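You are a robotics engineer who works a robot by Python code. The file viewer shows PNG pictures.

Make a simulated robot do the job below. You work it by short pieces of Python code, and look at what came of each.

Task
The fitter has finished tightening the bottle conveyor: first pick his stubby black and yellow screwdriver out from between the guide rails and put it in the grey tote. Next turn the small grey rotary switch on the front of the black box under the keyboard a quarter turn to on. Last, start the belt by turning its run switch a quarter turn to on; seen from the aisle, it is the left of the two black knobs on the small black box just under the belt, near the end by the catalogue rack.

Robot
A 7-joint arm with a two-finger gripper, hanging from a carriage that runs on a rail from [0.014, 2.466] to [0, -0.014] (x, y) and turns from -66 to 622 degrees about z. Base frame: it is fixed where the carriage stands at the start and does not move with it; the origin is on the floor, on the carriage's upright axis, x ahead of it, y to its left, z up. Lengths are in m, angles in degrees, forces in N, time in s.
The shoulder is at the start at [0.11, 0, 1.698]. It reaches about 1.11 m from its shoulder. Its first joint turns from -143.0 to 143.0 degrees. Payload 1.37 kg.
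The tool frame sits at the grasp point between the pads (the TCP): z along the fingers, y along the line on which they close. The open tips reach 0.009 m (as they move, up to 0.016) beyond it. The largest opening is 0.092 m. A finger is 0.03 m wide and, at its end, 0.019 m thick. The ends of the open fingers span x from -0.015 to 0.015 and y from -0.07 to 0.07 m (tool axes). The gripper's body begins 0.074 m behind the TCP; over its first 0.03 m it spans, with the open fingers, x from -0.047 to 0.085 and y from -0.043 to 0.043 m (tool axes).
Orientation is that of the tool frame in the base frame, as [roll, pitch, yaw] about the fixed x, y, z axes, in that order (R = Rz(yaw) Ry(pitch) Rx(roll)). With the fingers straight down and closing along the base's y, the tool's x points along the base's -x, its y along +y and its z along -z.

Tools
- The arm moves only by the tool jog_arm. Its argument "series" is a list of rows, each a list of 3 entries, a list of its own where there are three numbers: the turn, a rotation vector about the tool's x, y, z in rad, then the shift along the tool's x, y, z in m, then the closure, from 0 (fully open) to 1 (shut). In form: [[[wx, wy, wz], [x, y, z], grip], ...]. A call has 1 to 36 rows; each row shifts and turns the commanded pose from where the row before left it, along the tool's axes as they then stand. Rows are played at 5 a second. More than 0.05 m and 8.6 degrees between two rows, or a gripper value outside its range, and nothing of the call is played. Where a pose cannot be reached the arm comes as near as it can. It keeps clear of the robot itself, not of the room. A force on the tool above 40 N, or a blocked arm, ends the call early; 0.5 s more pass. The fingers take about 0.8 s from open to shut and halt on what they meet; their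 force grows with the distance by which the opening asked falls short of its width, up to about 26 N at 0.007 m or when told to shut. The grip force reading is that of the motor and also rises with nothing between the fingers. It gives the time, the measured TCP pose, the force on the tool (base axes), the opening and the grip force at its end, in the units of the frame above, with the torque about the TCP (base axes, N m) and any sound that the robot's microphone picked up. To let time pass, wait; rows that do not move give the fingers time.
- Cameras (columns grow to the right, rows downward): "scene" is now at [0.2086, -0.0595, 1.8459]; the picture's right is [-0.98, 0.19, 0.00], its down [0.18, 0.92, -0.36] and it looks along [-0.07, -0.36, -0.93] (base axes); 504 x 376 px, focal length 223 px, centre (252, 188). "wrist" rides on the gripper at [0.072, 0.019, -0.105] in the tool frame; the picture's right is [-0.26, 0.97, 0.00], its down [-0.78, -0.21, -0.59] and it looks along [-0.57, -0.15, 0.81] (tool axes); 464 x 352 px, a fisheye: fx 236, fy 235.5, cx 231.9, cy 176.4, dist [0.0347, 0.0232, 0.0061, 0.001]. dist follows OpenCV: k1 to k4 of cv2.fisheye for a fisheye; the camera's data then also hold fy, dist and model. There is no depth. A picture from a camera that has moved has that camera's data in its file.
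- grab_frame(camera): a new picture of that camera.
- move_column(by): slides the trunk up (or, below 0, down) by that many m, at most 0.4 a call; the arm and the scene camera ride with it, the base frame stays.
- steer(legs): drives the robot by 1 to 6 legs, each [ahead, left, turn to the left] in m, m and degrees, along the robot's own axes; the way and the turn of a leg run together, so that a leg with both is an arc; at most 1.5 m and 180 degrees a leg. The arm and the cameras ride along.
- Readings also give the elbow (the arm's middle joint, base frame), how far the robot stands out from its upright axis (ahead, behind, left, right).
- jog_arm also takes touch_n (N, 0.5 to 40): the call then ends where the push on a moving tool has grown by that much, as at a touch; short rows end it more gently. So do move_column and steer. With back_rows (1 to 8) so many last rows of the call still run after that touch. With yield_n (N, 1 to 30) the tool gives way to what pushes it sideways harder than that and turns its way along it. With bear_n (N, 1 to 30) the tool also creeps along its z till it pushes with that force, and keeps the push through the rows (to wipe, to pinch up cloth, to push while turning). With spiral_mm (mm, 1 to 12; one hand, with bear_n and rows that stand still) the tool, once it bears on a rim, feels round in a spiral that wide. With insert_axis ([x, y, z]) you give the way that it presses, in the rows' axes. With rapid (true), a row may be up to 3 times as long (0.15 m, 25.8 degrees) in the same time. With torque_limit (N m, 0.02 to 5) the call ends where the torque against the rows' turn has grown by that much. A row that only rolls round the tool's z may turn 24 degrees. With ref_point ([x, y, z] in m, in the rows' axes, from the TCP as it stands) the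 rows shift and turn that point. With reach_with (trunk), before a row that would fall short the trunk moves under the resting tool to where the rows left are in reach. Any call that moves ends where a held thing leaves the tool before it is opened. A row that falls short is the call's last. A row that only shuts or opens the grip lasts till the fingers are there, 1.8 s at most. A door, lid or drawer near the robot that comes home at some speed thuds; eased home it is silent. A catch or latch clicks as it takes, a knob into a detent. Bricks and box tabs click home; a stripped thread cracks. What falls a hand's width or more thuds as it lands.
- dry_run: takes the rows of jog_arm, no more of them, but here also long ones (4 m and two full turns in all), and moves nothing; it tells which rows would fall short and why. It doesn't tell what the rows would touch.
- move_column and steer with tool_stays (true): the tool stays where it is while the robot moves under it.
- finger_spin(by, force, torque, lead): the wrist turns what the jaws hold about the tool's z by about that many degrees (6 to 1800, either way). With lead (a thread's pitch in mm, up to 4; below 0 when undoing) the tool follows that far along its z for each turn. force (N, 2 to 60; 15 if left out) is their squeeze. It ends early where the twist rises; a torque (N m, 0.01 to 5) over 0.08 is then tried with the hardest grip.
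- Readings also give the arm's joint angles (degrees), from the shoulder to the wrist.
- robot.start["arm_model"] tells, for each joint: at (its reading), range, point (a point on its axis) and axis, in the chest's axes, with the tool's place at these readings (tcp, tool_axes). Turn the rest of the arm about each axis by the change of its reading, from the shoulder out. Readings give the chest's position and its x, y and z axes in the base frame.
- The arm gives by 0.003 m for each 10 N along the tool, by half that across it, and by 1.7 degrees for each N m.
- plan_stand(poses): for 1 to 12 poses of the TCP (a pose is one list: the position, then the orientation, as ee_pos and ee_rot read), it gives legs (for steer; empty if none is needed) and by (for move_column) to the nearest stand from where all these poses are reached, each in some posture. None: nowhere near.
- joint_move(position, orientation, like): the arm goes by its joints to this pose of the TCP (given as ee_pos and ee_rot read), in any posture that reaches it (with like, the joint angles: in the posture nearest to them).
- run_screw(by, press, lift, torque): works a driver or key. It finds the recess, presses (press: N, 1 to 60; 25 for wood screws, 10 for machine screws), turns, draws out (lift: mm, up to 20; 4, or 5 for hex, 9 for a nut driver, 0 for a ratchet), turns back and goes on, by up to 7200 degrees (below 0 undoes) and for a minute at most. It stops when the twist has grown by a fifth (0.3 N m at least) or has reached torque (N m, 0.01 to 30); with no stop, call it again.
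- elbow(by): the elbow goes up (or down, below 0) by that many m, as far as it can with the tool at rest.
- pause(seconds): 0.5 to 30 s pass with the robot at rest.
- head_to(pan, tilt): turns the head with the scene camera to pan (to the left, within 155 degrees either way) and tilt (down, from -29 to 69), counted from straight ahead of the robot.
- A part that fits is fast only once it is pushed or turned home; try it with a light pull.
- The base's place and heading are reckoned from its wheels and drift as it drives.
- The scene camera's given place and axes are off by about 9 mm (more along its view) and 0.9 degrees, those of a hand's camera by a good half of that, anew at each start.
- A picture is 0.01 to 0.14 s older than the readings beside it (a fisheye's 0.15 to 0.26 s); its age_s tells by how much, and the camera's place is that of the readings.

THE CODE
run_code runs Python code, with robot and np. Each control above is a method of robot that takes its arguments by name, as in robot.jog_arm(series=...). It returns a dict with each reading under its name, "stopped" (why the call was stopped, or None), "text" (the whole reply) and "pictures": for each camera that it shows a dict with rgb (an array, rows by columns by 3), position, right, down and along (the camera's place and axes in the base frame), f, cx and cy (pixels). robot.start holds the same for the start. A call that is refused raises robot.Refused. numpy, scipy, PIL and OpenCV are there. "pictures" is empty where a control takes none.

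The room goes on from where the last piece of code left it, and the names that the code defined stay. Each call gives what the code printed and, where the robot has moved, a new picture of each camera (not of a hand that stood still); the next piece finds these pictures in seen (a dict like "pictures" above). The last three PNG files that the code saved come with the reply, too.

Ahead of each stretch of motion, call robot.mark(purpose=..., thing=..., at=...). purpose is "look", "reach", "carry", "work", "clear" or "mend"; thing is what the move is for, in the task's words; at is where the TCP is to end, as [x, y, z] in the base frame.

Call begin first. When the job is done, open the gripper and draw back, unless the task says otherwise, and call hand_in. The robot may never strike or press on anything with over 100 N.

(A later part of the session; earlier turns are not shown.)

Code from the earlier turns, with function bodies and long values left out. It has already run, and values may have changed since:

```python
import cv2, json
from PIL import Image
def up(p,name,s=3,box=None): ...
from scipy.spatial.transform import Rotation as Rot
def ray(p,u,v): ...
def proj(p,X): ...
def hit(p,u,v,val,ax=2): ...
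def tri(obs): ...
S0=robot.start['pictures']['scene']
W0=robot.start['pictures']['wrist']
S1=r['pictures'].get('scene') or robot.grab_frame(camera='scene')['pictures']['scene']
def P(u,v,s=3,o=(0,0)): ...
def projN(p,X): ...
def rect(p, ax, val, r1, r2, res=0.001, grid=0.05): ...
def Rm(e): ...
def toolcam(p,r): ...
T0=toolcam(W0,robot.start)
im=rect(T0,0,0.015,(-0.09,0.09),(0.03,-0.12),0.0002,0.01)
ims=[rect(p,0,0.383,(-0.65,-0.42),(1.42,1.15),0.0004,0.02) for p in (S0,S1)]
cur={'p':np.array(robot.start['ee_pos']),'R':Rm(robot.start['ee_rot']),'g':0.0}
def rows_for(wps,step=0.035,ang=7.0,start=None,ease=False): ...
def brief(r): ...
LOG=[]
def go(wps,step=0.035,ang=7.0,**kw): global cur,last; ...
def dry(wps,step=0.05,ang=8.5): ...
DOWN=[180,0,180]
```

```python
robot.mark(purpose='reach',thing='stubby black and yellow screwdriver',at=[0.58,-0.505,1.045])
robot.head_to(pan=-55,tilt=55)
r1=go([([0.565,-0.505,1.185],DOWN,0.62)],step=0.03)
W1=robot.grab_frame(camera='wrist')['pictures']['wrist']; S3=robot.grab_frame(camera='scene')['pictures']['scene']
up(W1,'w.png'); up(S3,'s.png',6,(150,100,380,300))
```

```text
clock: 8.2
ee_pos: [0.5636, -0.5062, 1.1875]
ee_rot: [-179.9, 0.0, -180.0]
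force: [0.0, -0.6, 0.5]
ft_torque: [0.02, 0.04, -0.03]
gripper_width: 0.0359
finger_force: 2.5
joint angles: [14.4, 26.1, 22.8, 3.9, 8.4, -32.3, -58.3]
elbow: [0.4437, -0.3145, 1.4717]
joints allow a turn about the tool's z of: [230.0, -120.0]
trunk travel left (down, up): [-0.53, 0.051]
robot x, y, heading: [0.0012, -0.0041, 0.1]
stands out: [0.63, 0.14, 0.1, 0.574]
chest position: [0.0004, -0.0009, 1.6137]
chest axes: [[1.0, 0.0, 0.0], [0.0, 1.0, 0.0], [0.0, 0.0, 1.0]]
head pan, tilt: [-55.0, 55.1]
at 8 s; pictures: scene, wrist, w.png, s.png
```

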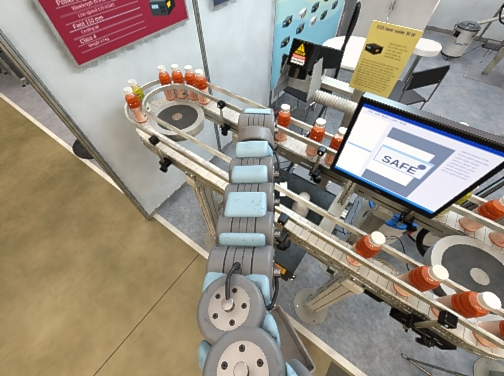

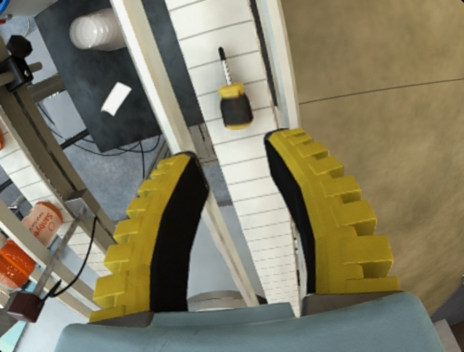

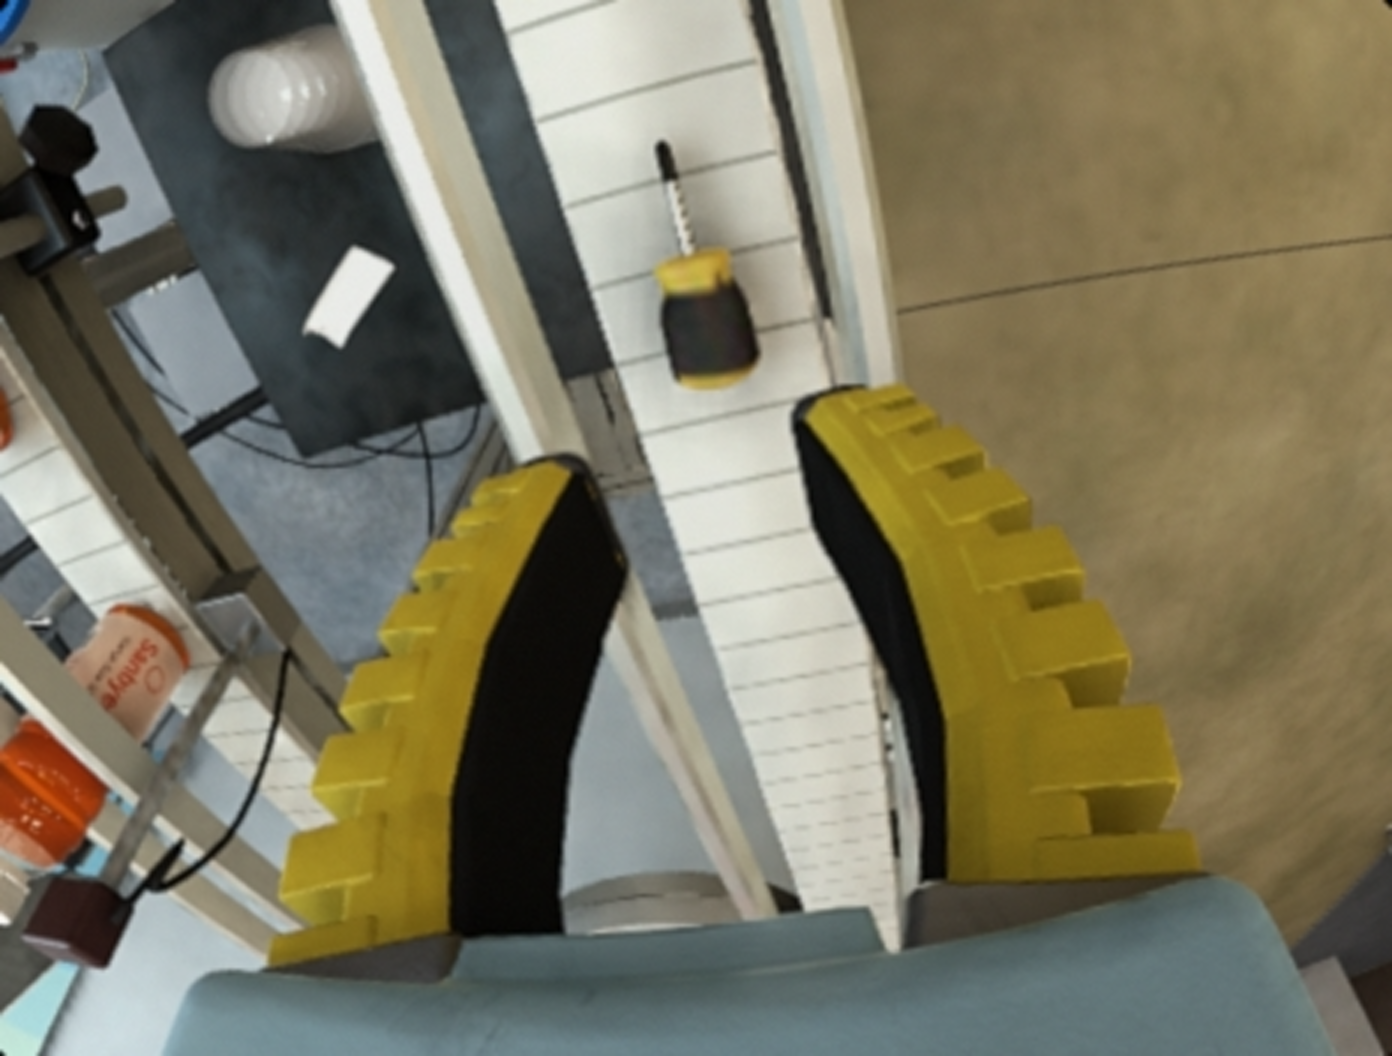

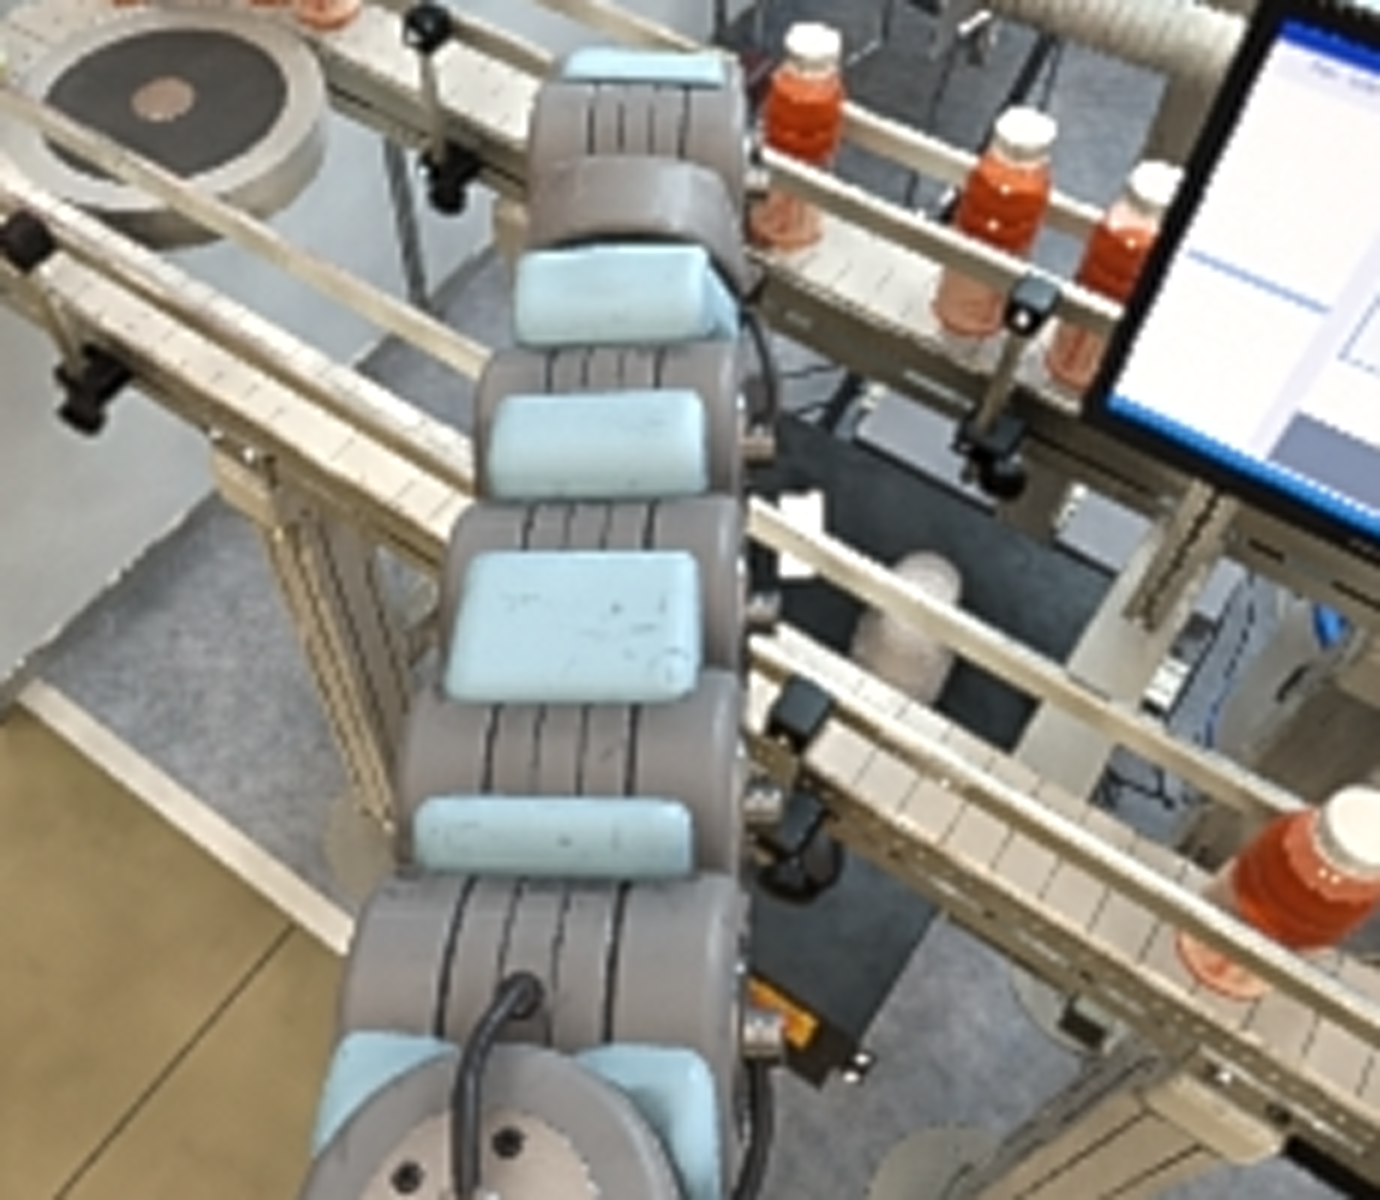

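```python
T1=toolcam(W1,r1)
print({k:v for k,v in W1.items() if k!='rgb'})
Image.fromarray(rect(T1,0,0.02,(-0.09,0.09),(0.03,-0.12),0.0002,0.01)).save('a.png')
print('tip',tri([(W0,*P(422,337,8,(220,120))),(W1,*P(661,142))]))
print('shaft base',tri([(W0,*P(455,540,8,(220,120))),(W1,*P(688,255))]))
print('paper',tri([(W0,*P(455,392)),(W1,*P(354,246))]),tri([(W0,*P(495,409)),(W1,*P(395,267))]))
ims=[rect(p,2,1.02,(0.4,0.9),(-0.39,-0.65),0.0005,0.02) for p in (W0,W1)]
Image.fromarray(np.vstack(ims)).save('b.png')
```

```text
{'position': array([ 0.4926, -0.4855,  1.2928]), 'right': array([ 0.2637,  0.9646, -0.002 ]), 'down': array([ 0.7789, -0.2118,  0.5903]), 'along': array([ 0.569 , -0.1572, -0.8072]), 'f': 236.0, 'cx': 231.9, 'cy': 176.4, 'fy': 235.5, 'dist': array([0.0347, 0.0232, 0.0061, 0.001 ]), 'model': 'fisheye', 'age_s': 0.184}
tip (array([ 0.5119, -0.5043,  1.0254]), [array([-0.1,  0.1]), array([ 0.2, -0.1])])
shaft base (array([ 0.5543, -0.5059,  1.0316]), [array([-0.2,  0.1]), array([ 0.3, -0.1])])
paper (array([ 0.5312, -0.8102,  0.6996]), [array([-0.1,  0.1]), array([ 0.1, -0.1])]) (array([ 0.5634, -0.7834,  0.6926]), [array([-0.5,  0.4]), array([ 0.5, -0.4])])
at 8 s; pictures: a.png, b.png
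```

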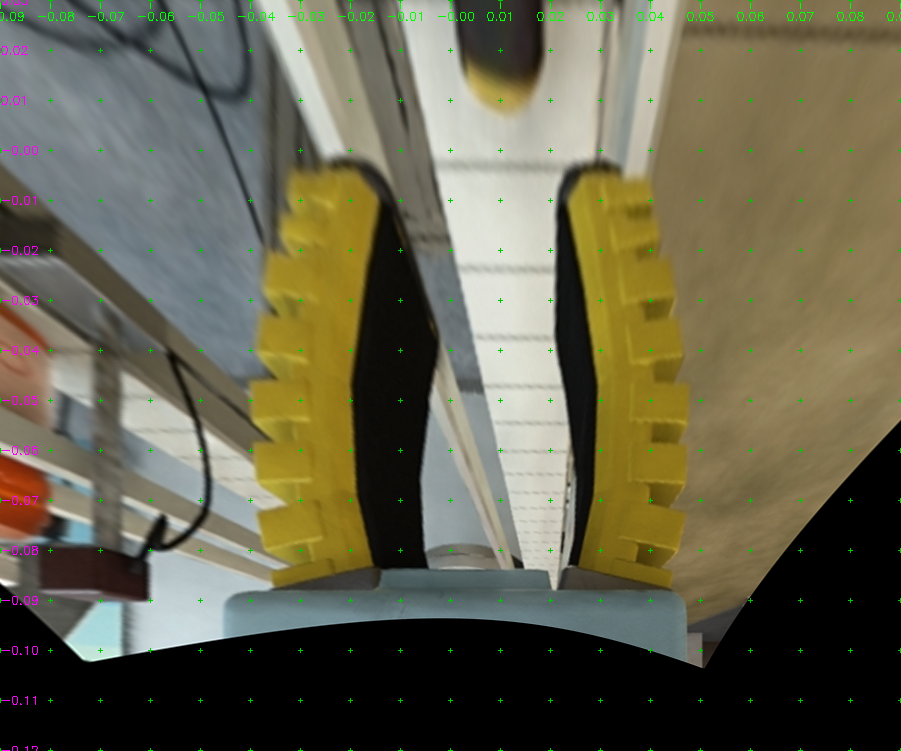

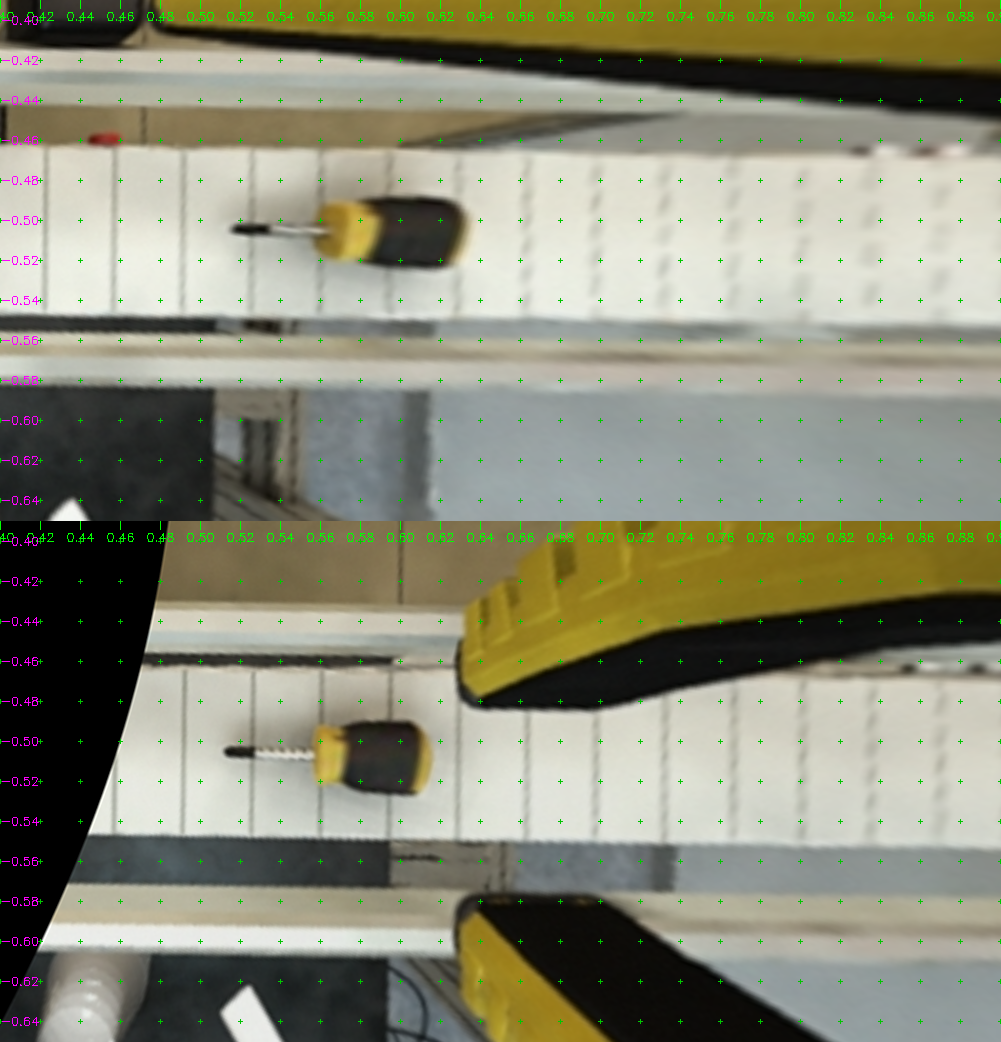

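```python
def Rside(psi,phi,roll=0):
    a,b=np.radians([psi,phi]); z=np.array([-np.sin(a)*np.cos(b),-np.cos(a)*np.cos(b),-np.sin(b)])
    x=np.array([0,0,1.])-z*z[2]; x/=np.linalg.norm(x); R=np.c_[x,np.cross(z,x),z]
    return R@Rot.from_rotvec([0,0,np.radians(roll)]).as_matrix()
def E(R): return Rot.from_matrix(R).as_euler('xyz',degrees=True).tolist()
Rg=Rside(28,12); print(E(Rg))
dry([([0.63,-0.39,1.185],Rside(28,40),0.4),([0.635,-0.41,1.065],Rg,0.2),([0.58,-0.513,1.04],Rg,0.2)])
print(robot.plan_stand(poses=[[0.635,-0.41,1.065]+E(Rg),[0.58,-0.513,1.04]+E(Rg)])['text'])
for z in (0.15,0.1,0.08,0.06,0.04):
    print(z,robot.plan_stand(poses=[[0.13,-0.12,z]+[180,0,-120]])['text'])
up(S1,'a.png',14,(345,195,410,265)); up(S0,'b.png',14,(130,95,200,165)); up(S3,'c.png',6,(260,230,504,376))
```

```text
[179.99999999999994, -78.0, -117.99999999999999]
would fall short: row 12, 13, 14, 15, 16, 17 (row 12: the arm can't take that pose from this posture; short by 0.009 m and 2.0 degrees; the last pose is in reach with the trunk moved by -0.2 m; with reach_with the robot looks for a place from which the rows are in reach)
legs: []
by: -0.4
0.15 legs: []
by: -0.5
0.1 legs: None
by: None
0.08 legs: None
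by: None
0.06 legs: None
by: None
0.04 legs: None
by: None
at 8 s; pictures: scene, wrist, a.png, b.png, c.png
```

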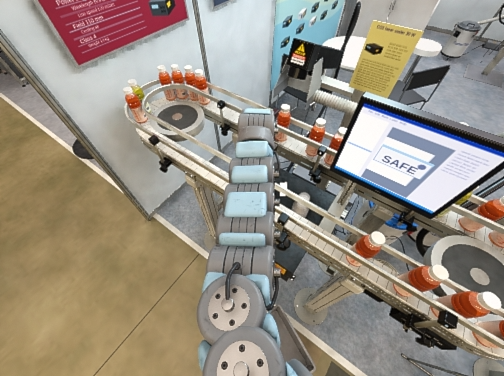

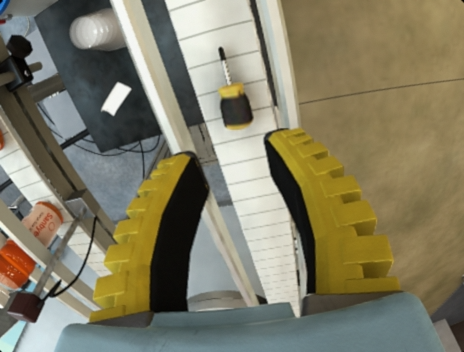

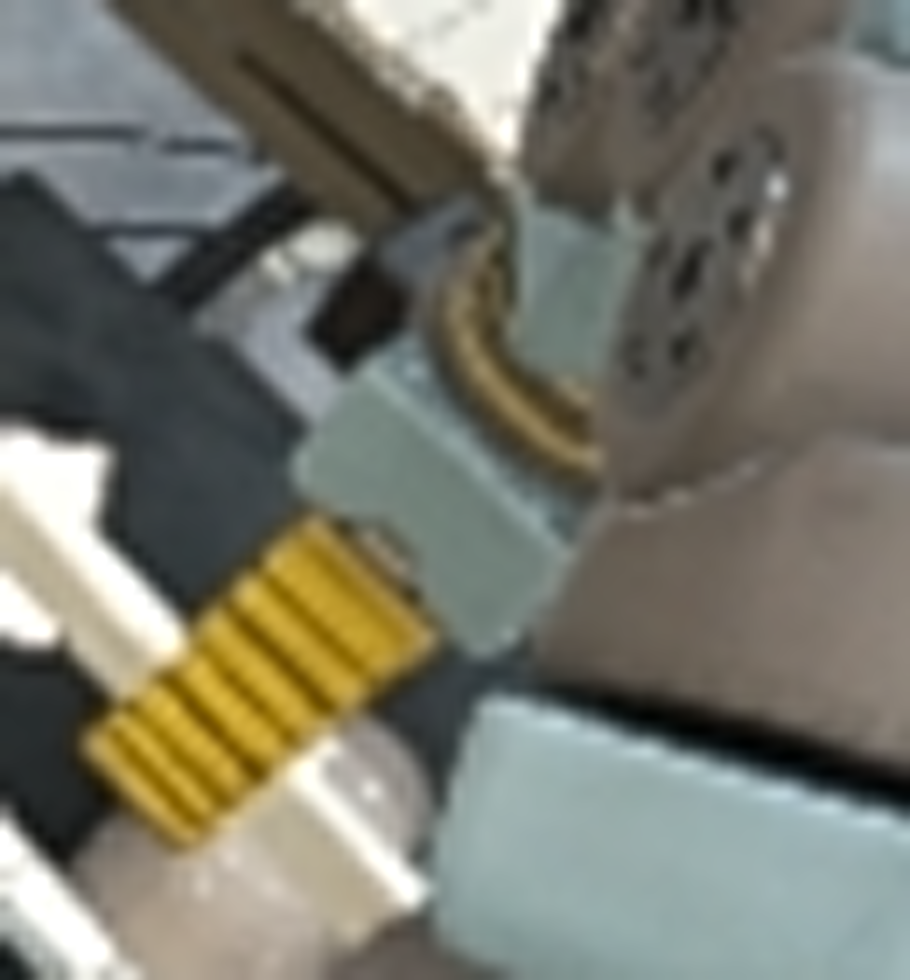

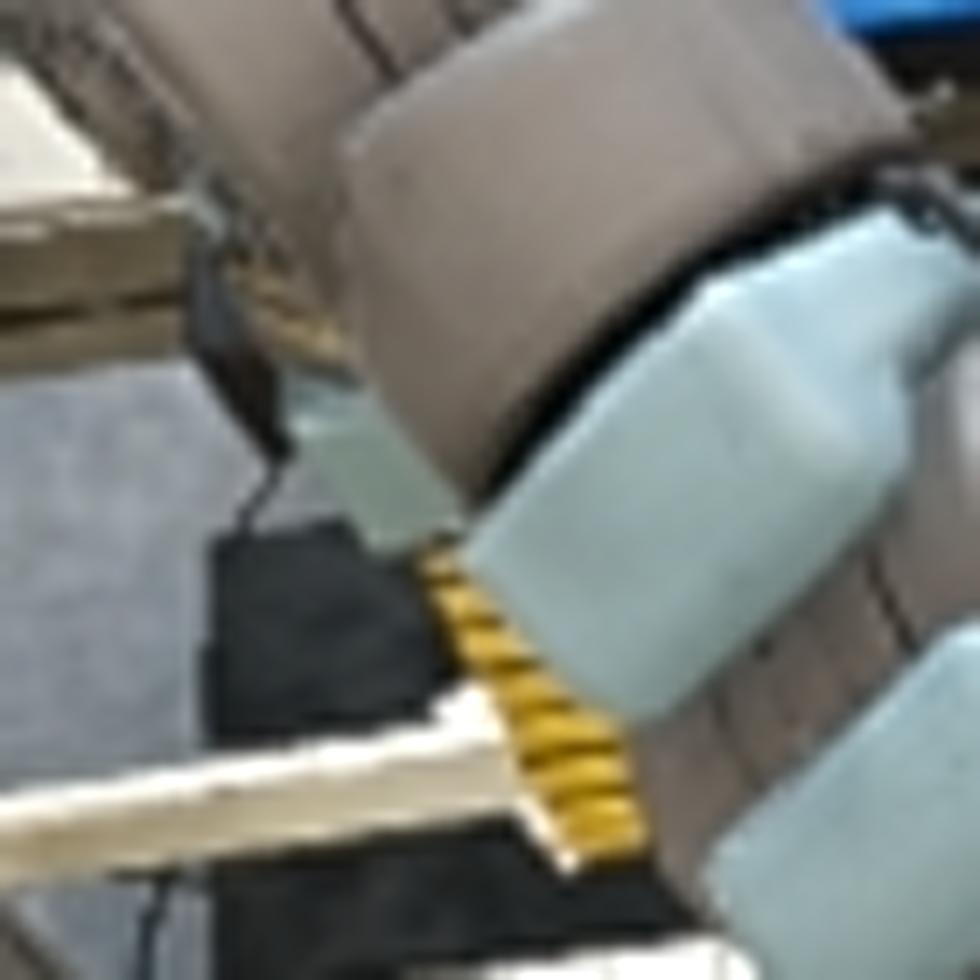

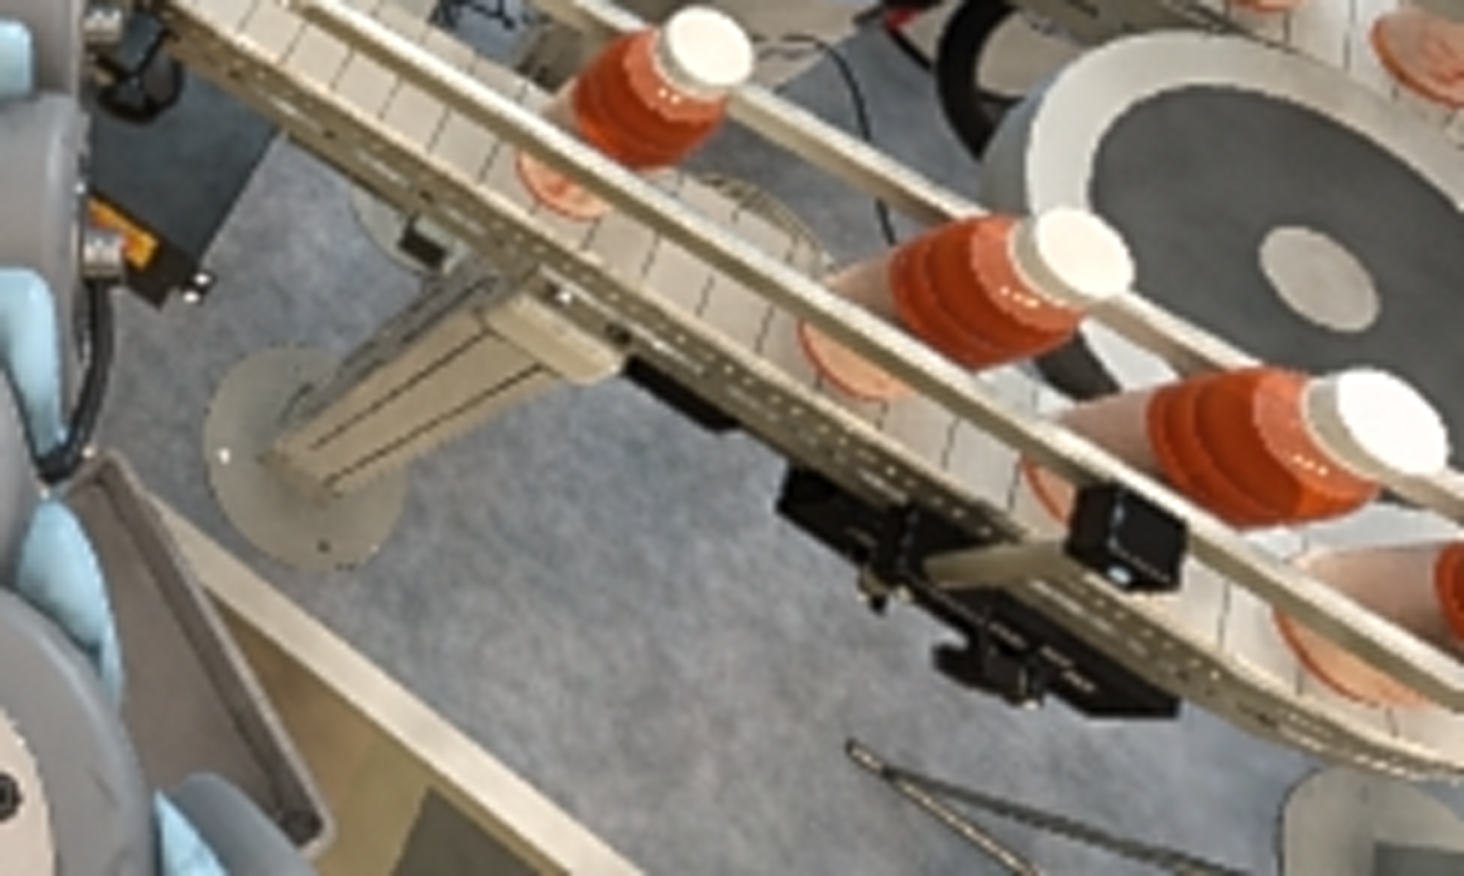

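```python
from scipy.optimize import least_squares
AM=robot.start['arm_model']; RNG=np.array(AM['range'])
def fk(q,base=(0,0,0),cz=1.6135,pts=False):
    Rr=np.eye(3);t=np.zeros(3);P_=[]
    for i in range(7):
        a=np.array(AM['axis'][i]);p=np.array(AM['point'][i]); P_.append(Rr@p+t)
        Ri=Rot.from_rotvec(a*np.radians(q[i]-AM['at'][i])).as_matrix()
        t=Rr@(p-Ri@p)+t; Rr=Rr@Ri
    p=Rr@np.array(AM['tcp'])+t; R=Rr@np.array(AM['tool_axes']).T; P_.append(p)
    B=Rot.from_euler('z',base[2],degrees=True).as_matrix(); o=np.array([base[0],base[1],cz])
    if pts: return np.array(P_)@B.T+o
    return B@p+o,B@R
p,R=fk(r1['joint angles']); print(p,E(R)); print(fk(r1['joint angles'],pts=True))
print(fk([0]*7,pts=True))
def ik(p,R,q0,base=(0,0,0),cz=1.6135,w=0.002):
    q0=np.clip(q0,RNG[:,0]+.01,RNG[:,1]-.01); sc=np.array([1,3,2,4,1,3,1.])
    def f(q):
        pp,RR=fk(q,base,cz); return np.r_[pp-p,0.3*Rot.from_matrix(RR.T@R).as_rotvec(),w*np.radians(q-q0)*sc]
    s=least_squares(f,q0,bounds=(RNG[:,0],RNG[:,1])); return s.x,np.linalg.norm(s.fun[:6])
for dz in (0.1,0.2,0.25,0.3,0.4):
    q=np.array(r1['joint angles'])
    for pp,RR in [([0.565,-0.505,1.185],Rm(DOWN)),([0.63,-0.39,1.185],Rside(28,40)),([0.635,-0.41,1.065],Rg),([0.58,-0.513,1.04],Rg)]:
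        q,e=ik(np.array(pp),RR,q,cz=1.6135-dz); print(dz,q.round(1),round(e,4))
    print(fk(q,cz=1.6135-dz,pts=True).round(2).tolist())
```

```text
[ 0.5186 -0.4769  1.2225] [-179.6619047857572, 0.20928791514006184, 179.97946591376973]
[[ 0.11    0.      1.6985]
 [ 0.163  -0.0136  1.4901]
 [ 0.271  -0.0817  1.4649]
 [ 0.4088 -0.299   1.5199]
 [ 0.4444 -0.3565  1.5285]
 [ 0.5179 -0.4757  1.4354]
 [ 0.5181 -0.476   1.3754]
 [ 0.5186 -0.4769  1.2225]]
[[ 0.11    0.      1.6985]
 [ 0.1647  0.      1.4901]
 [ 0.1647 -0.0391  1.366 ]
 [ 0.2566 -0.0391  1.1194]
 [ 0.2566 -0.0391  1.0512]
 [ 0.1464 -0.0391  0.9242]
 [ 0.1465 -0.0391  0.8642]
 [ 0.1465 -0.039   0.7113]]
0.1 [ 35.9  25.9   6.6  10.1   3.1 -39.  -47.2] 0.0123
0.1 [ 12.6  25.3  -0.8   4.  -49.4 -34.7 -80.2] 0.0
0.1 [  4.9  16.9   0.8   6.1 -70.1 -33.5 -69.7] 0.0599
0.1 [ 15.3  16.1   0.6   5.8 -73.  -30.  -69.3] 0.065
[[0.11, 0.0, 1.6], [0.16, -0.01, 1.39], [0.24, -0.08, 1.31], [0.48, -0.15, 1.21], [0.54, -0.16, 1.19], [0.61, -0.3, 1.12], [0.59, -0.35, 1.1], [0.54, -0.49, 1.06]]
0.2 [ 35.5  30.5   6.2   7.2  -0.3 -39.  -48. ] 0.0237
0.2 [ 14.8  28.9  -2.5   3.1 -51.  -36.6 -85.4] 0.0
0.2 [  6.1  19.8   0.3   5.6 -73.5 -35.1 -76.6] 0.0313
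0.2 [ 16.3  18.9   0.2   5.5 -75.2 -31.6 -76.3] 0.033
[[0.11, 0.0, 1.5], [0.16, -0.02, 1.29], [0.25, -0.08, 1.22], [0.5, -0.16, 1.16], [0.56, -0.18, 1.15], [0.64, -0.31, 1.1], [0.62, -0.36, 1.08], [0.56, -0.5, 1.05]]
0.25 [ 35.3  32.5   6.    6.   -1.8 -39.  -48.2] 0.0353
0.25 [ 12.8  29.7  -1.2   4.6 -53.4 -38.2 -92.7] 0.0001
0.25 [  6.6  21.3   0.1   5.4 -75.2 -35.8 -80.4] 0.0214
0.25 [ 16.7  20.4   0.1   5.3 -76.2 -32.3 -80.3] 0.0212
[[0.11, 0.0, 1.45], [0.16, -0.02, 1.24], [0.26, -0.08, 1.18], [0.5, -0.16, 1.14], [0.57, -0.18, 1.13], [0.66, -0.32, 1.09], [0.63, -0.37, 1.08], [0.57, -0.5, 1.04]]
0.3 [ 34.9  34.4   5.9   5.1  -3.2 -39.  -48.2] 0.0502
0.3 [   7.1   30.6    2.4    5.9  -56.3  -39.  -100.7] 0.0058
0.3 [  7.   22.9  -0.1   5.2 -76.8 -36.3 -84.5] 0.0145
0.3 [ 17.   22.   -0.1   5.2 -77.1 -32.9 -84.4] 0.0126
[[0.11, 0.0, 1.4], [0.16, -0.02, 1.19], [0.26, -0.09, 1.14], [0.51, -0.16, 1.12], [0.58, -0.18, 1.12], [0.66, -0.32, 1.09], [0.64, -0.37, 1.07], [0.57, -0.51, 1.04]]
0.4 [ 36.2  37.    4.6   4.7  -4.3 -39.  -47.5] 0.0894
0.4 [   4.4   33.9    3.4    4.9  -60.6  -39.  -106.5] 0.0324
0.4 [  7.4  26.1  -0.5   4.7 -80.  -37.1 -92.8] 0.0107
0.4 [ 17.5  25.2  -0.4   4.9 -79.  -33.8 -93. ] 0.0053
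[[0.11, 0.0, 1.3], [0.16, -0.02, 1.09], [0.27, -0.09, 1.06], [0.52, -0.17, 1.09], [0.58, -0.19, 1.09], [0.67, -0.33, 1.08], [0.65, -0.38, 1.07], [0.58, -0.51, 1.04]]
at 8 s; pictures: none, as the robot has not moved
```

```python
for psi in (28,35):
  for dz in (0.15,0.18,0.22,0.26):
    R_=Rside(psi,14); g=np.array([0.578,-0.516,1.037+dz]); pre=g-0.10*R_[:,2]+[0,0,0.005]
    print(psi,dz,pre); dry([(pre,R_,0.2),(g,R_,0.2)])
```

```text
28 0.15 [ 0.6236 -0.4303  1.2162]
every row is in reach
28 0.18 [ 0.6236 -0.4303  1.2462]
every row is in reach
28 0.22 [ 0.6236 -0.4303  1.2862]
every row is in reach
28 0.26 [ 0.6236 -0.4303  1.3262]
every row is in reach
35 0.15 [ 0.6337 -0.4365  1.2162]
would fall short: row 6, 7, 8, 9, 10, 11, 14 (row 6: the arm can't take that pose from this posture; short by 0.009 m and 8.0 degrees; the last pose is in reach with the trunk moved by -0.1 m; with reach_with the robot looks for a place from which the rows are in reach)
35 0.18 [ 0.6337 -0.4365  1.2462]
would fall short: row 6, 7, 8, 9, 10, 11, 14 (row 6: the arm can't take that pose from this posture; short by 0.007 m and 5.0 degrees; the last pose is in reach with the trunk moved by -0.05 m; with reach_with the robot looks for a place from which the rows are in reach)
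35 0.22 [ 0.6337 -0.4365  1.2862]
would fall short: row 7, 8, 9, 10, 11 (row 7: the arm can't take that pose from this posture; short by 0.013 m and 8.0 degrees; the last pose is in reach with the trunk moved by -0.05 m; with reach_with the robot looks for a place from which the rows are in reach)
35 0.26 [ 0.6337 -0.4365  1.3262]
would fall short: row 8, 10 (row 8: the arm can't take that pose from this posture; short by 0.016 m and 9.0 degrees; another posture of the arm reaches the last pose; with reach_with the robot looks for a place from which the rows are in reach)
at 8 s; pictures: scene, wrist
```

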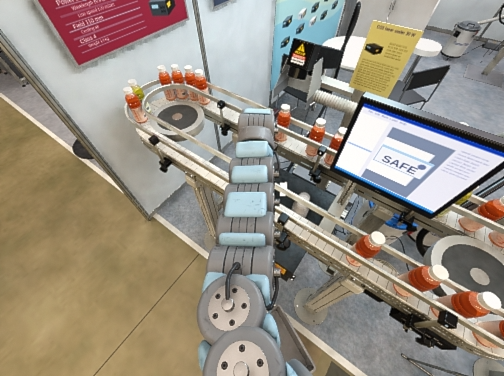

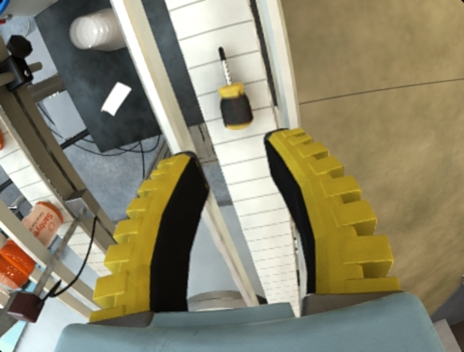

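```python
for psi in (20,24,28):
  for dz in (0.17,0.2):
    R_=Rside(30,14); g=np.array([0.578,-0.516,1.037+dz]); pre=[0.615,-0.395,1.055+dz]
    print(psi,dz,pre); dry([(pre,Rside(psi,14),0.2),(g-0.05*R_[:,2],R_,0.2),(g,R_,0.2)])
```

```text
20 0.17 [0.615, -0.395, 1.2249999999999999]
every row is in reach
20 0.2 [0.615, -0.395, 1.255]
every row is in reach
24 0.17 [0.615, -0.395, 1.2249999999999999]
every row is in reach
24 0.2 [0.615, -0.395, 1.255]
every row is in reach
28 0.17 [0.615, -0.395, 1.2249999999999999]
every row is in reach
28 0.2 [0.615, -0.395, 1.255]
every row is in reach
at 8 s; pictures: scene, wrist
```

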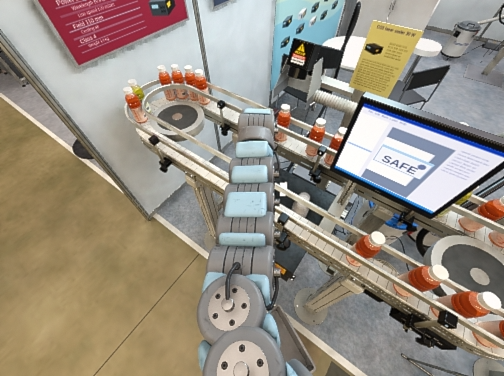

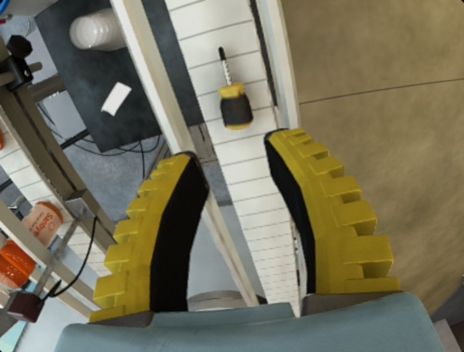

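```python
robot.mark(purpose='reach',thing='stubby black and yellow screwdriver',at=[0.58,-0.513,1.04])
r2=go([([0.625,-0.39,1.235],Rside(26,14),0.2)],ang=7.5)
W2=robot.grab_frame(camera='wrist')['pictures']['wrist']; S4=robot.grab_frame(camera='scene')['pictures']['scene']
up(W2,'w.png'); up(S4,'s.png',6,(130,100,360,300))
```

```text
clock: 11.3
ee_pos: [0.6265, -0.389, 1.2345]
ee_rot: [179.0, -76.0, -115.0]
force: [-0.1, -0.1, -1.1]
ft_torque: [-0.04, -0.01, -0.01]
gripper_width: 0.0745
finger_force: 1.8
joint angles: [-12.4, 21.0, 14.4, 3.4, -61.5, -32.4, -77.8]
elbow: [0.5419, -0.0556, 1.3522]
joints allow a turn about the tool's z of: [250.0, -120.0]
trunk travel left (down, up): [-0.53, 0.051]
robot x, y, heading: [0.0012, -0.0041, 0.1]
stands out: [0.774, 0.14, 0.1, 0.428]
chest position: [0.0004, -0.0009, 1.6134]
chest axes: [[1.0, 0.0, -0.0001], [0.0, 1.0, 0.0], [0.0001, 0.0, 1.0]]
head pan, tilt: [-55.0, 55.1]
at 11 s; pictures: scene, wrist, w.png, s.png
```

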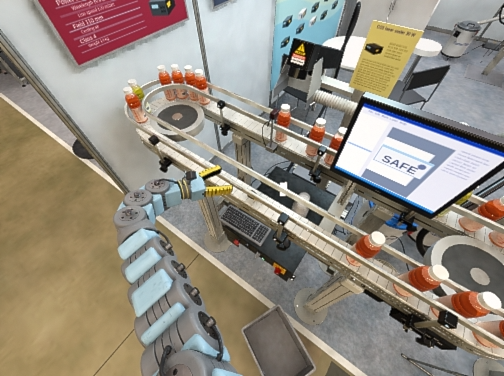

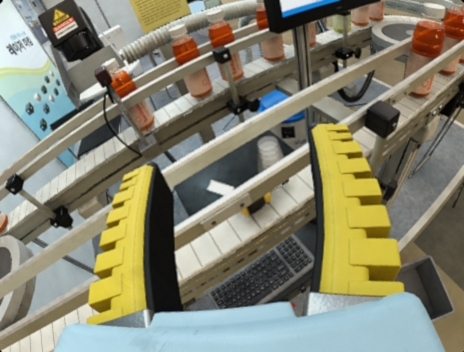

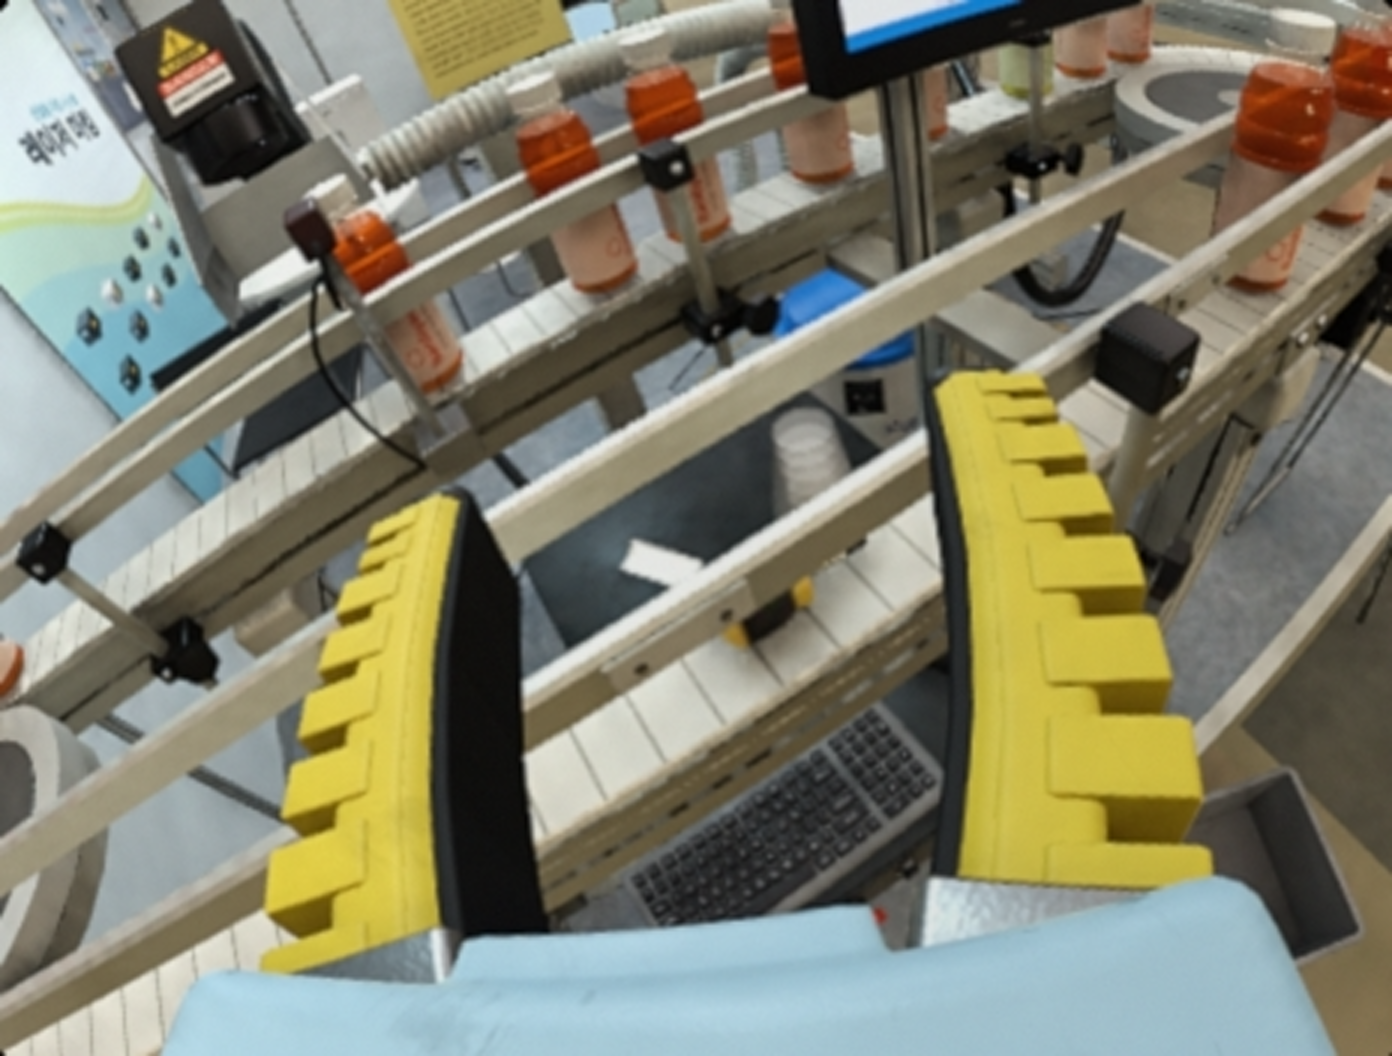

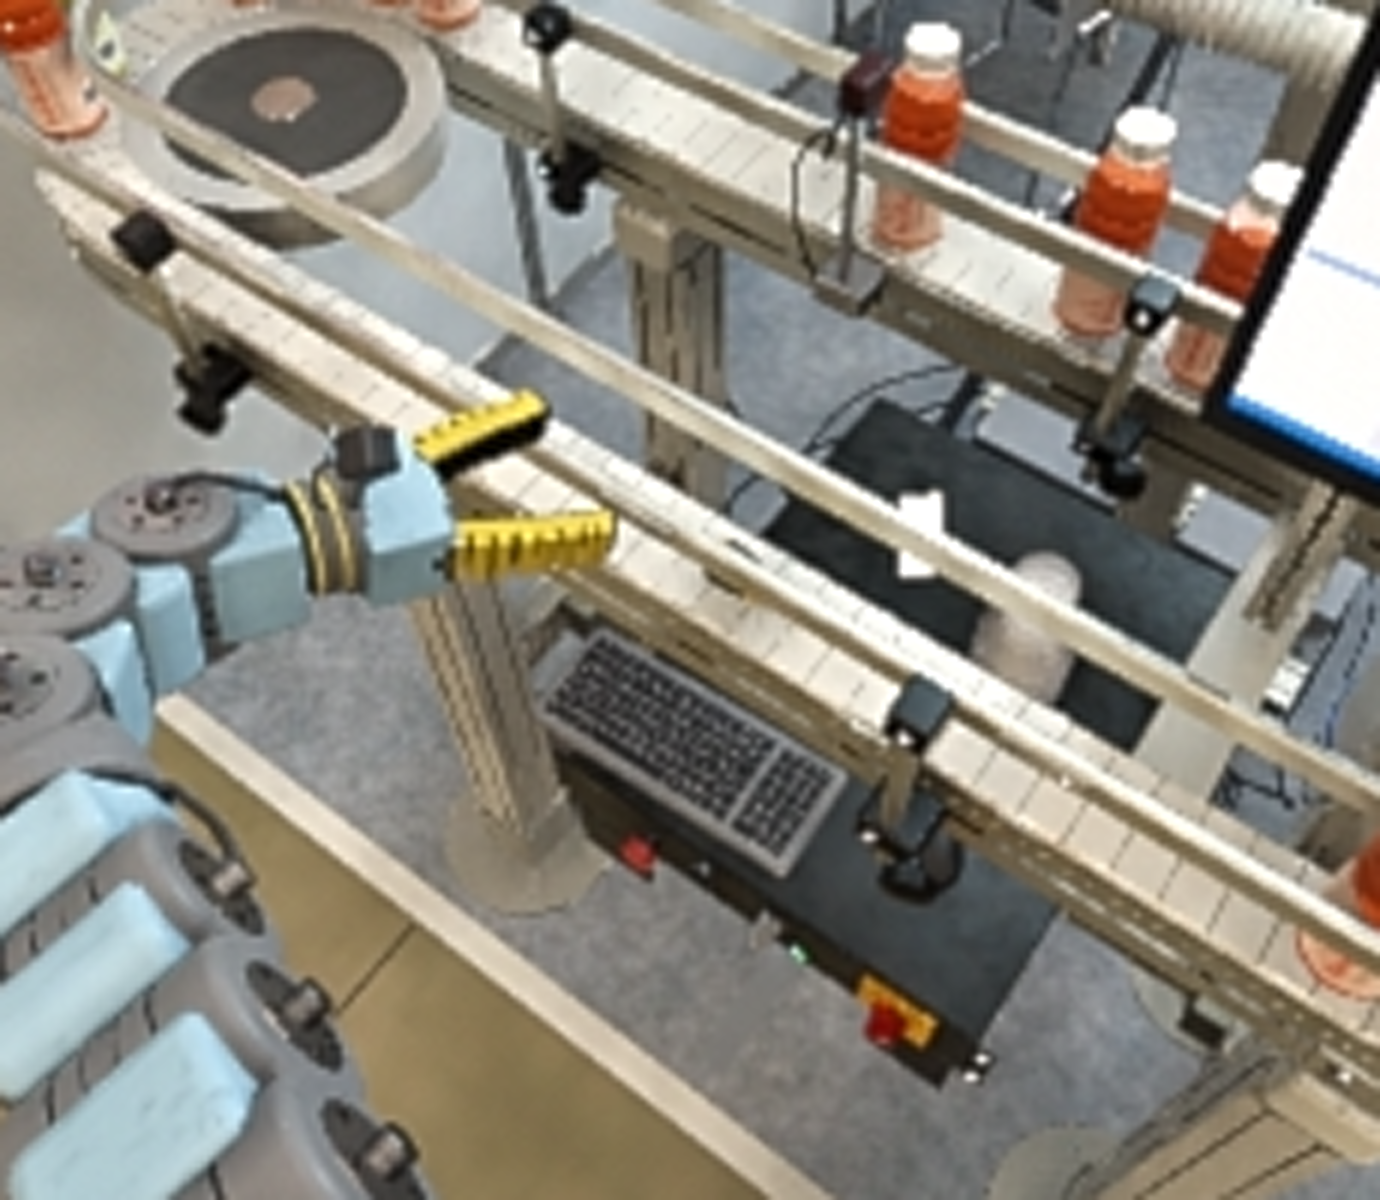

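```python
def col(by,**kw):
    global cur,last
    r=robot.move_column(by=by,**kw); last=r; cur={'p':np.array(r['ee_pos']),'R':Rm(r['ee_rot']),'g':cur['g']}; print(r['text']); return r
def grabs():
    return robot.grab_frame(camera='wrist')['pictures']['wrist'],robot.grab_frame(camera='scene')['pictures']['scene']
print(hit(W2,*P(722,614),1.127),hit(W2,*P(641,668),1.127))
r3=col(-0.185)
W3,S5=grabs()
up(W3,'w.png'); up(S5,'s.png',3)
```

```text
[ 0.6177 -0.4428  1.127 ] [ 0.6515 -0.4419  1.127 ]
clock: 14.1
ee_pos: [0.6252, -0.3883, 1.0491]
ee_rot: [179.0, -76.0, -115.2]
force: [-0.6, 0.0, 0.7]
ft_torque: [0.0, 0.02, -0.01]
gripper_width: 0.0745
finger_force: 1.5
joint angles: [-12.5, 20.8, 14.4, 3.6, -61.2, -32.5, -78.1]
elbow: [0.5437, -0.0543, 1.1653]
trunk travel left (down, up): [-0.345, 0.236]
robot x, y, heading: [0.0012, -0.0041, 0.1]
stands out: [0.773, 0.14, 0.1, 0.428]
chest position: [-0.0005, 0.0014, 1.4271]
chest axes: [[1.0, 0.0, -0.0001], [0.0, 1.0, 0.0], [0.0001, 0.0, 1.0]]
head pan, tilt: [-55.0, 55.1]
at 14 s; pictures: scene, wrist, w.png, s.png
```

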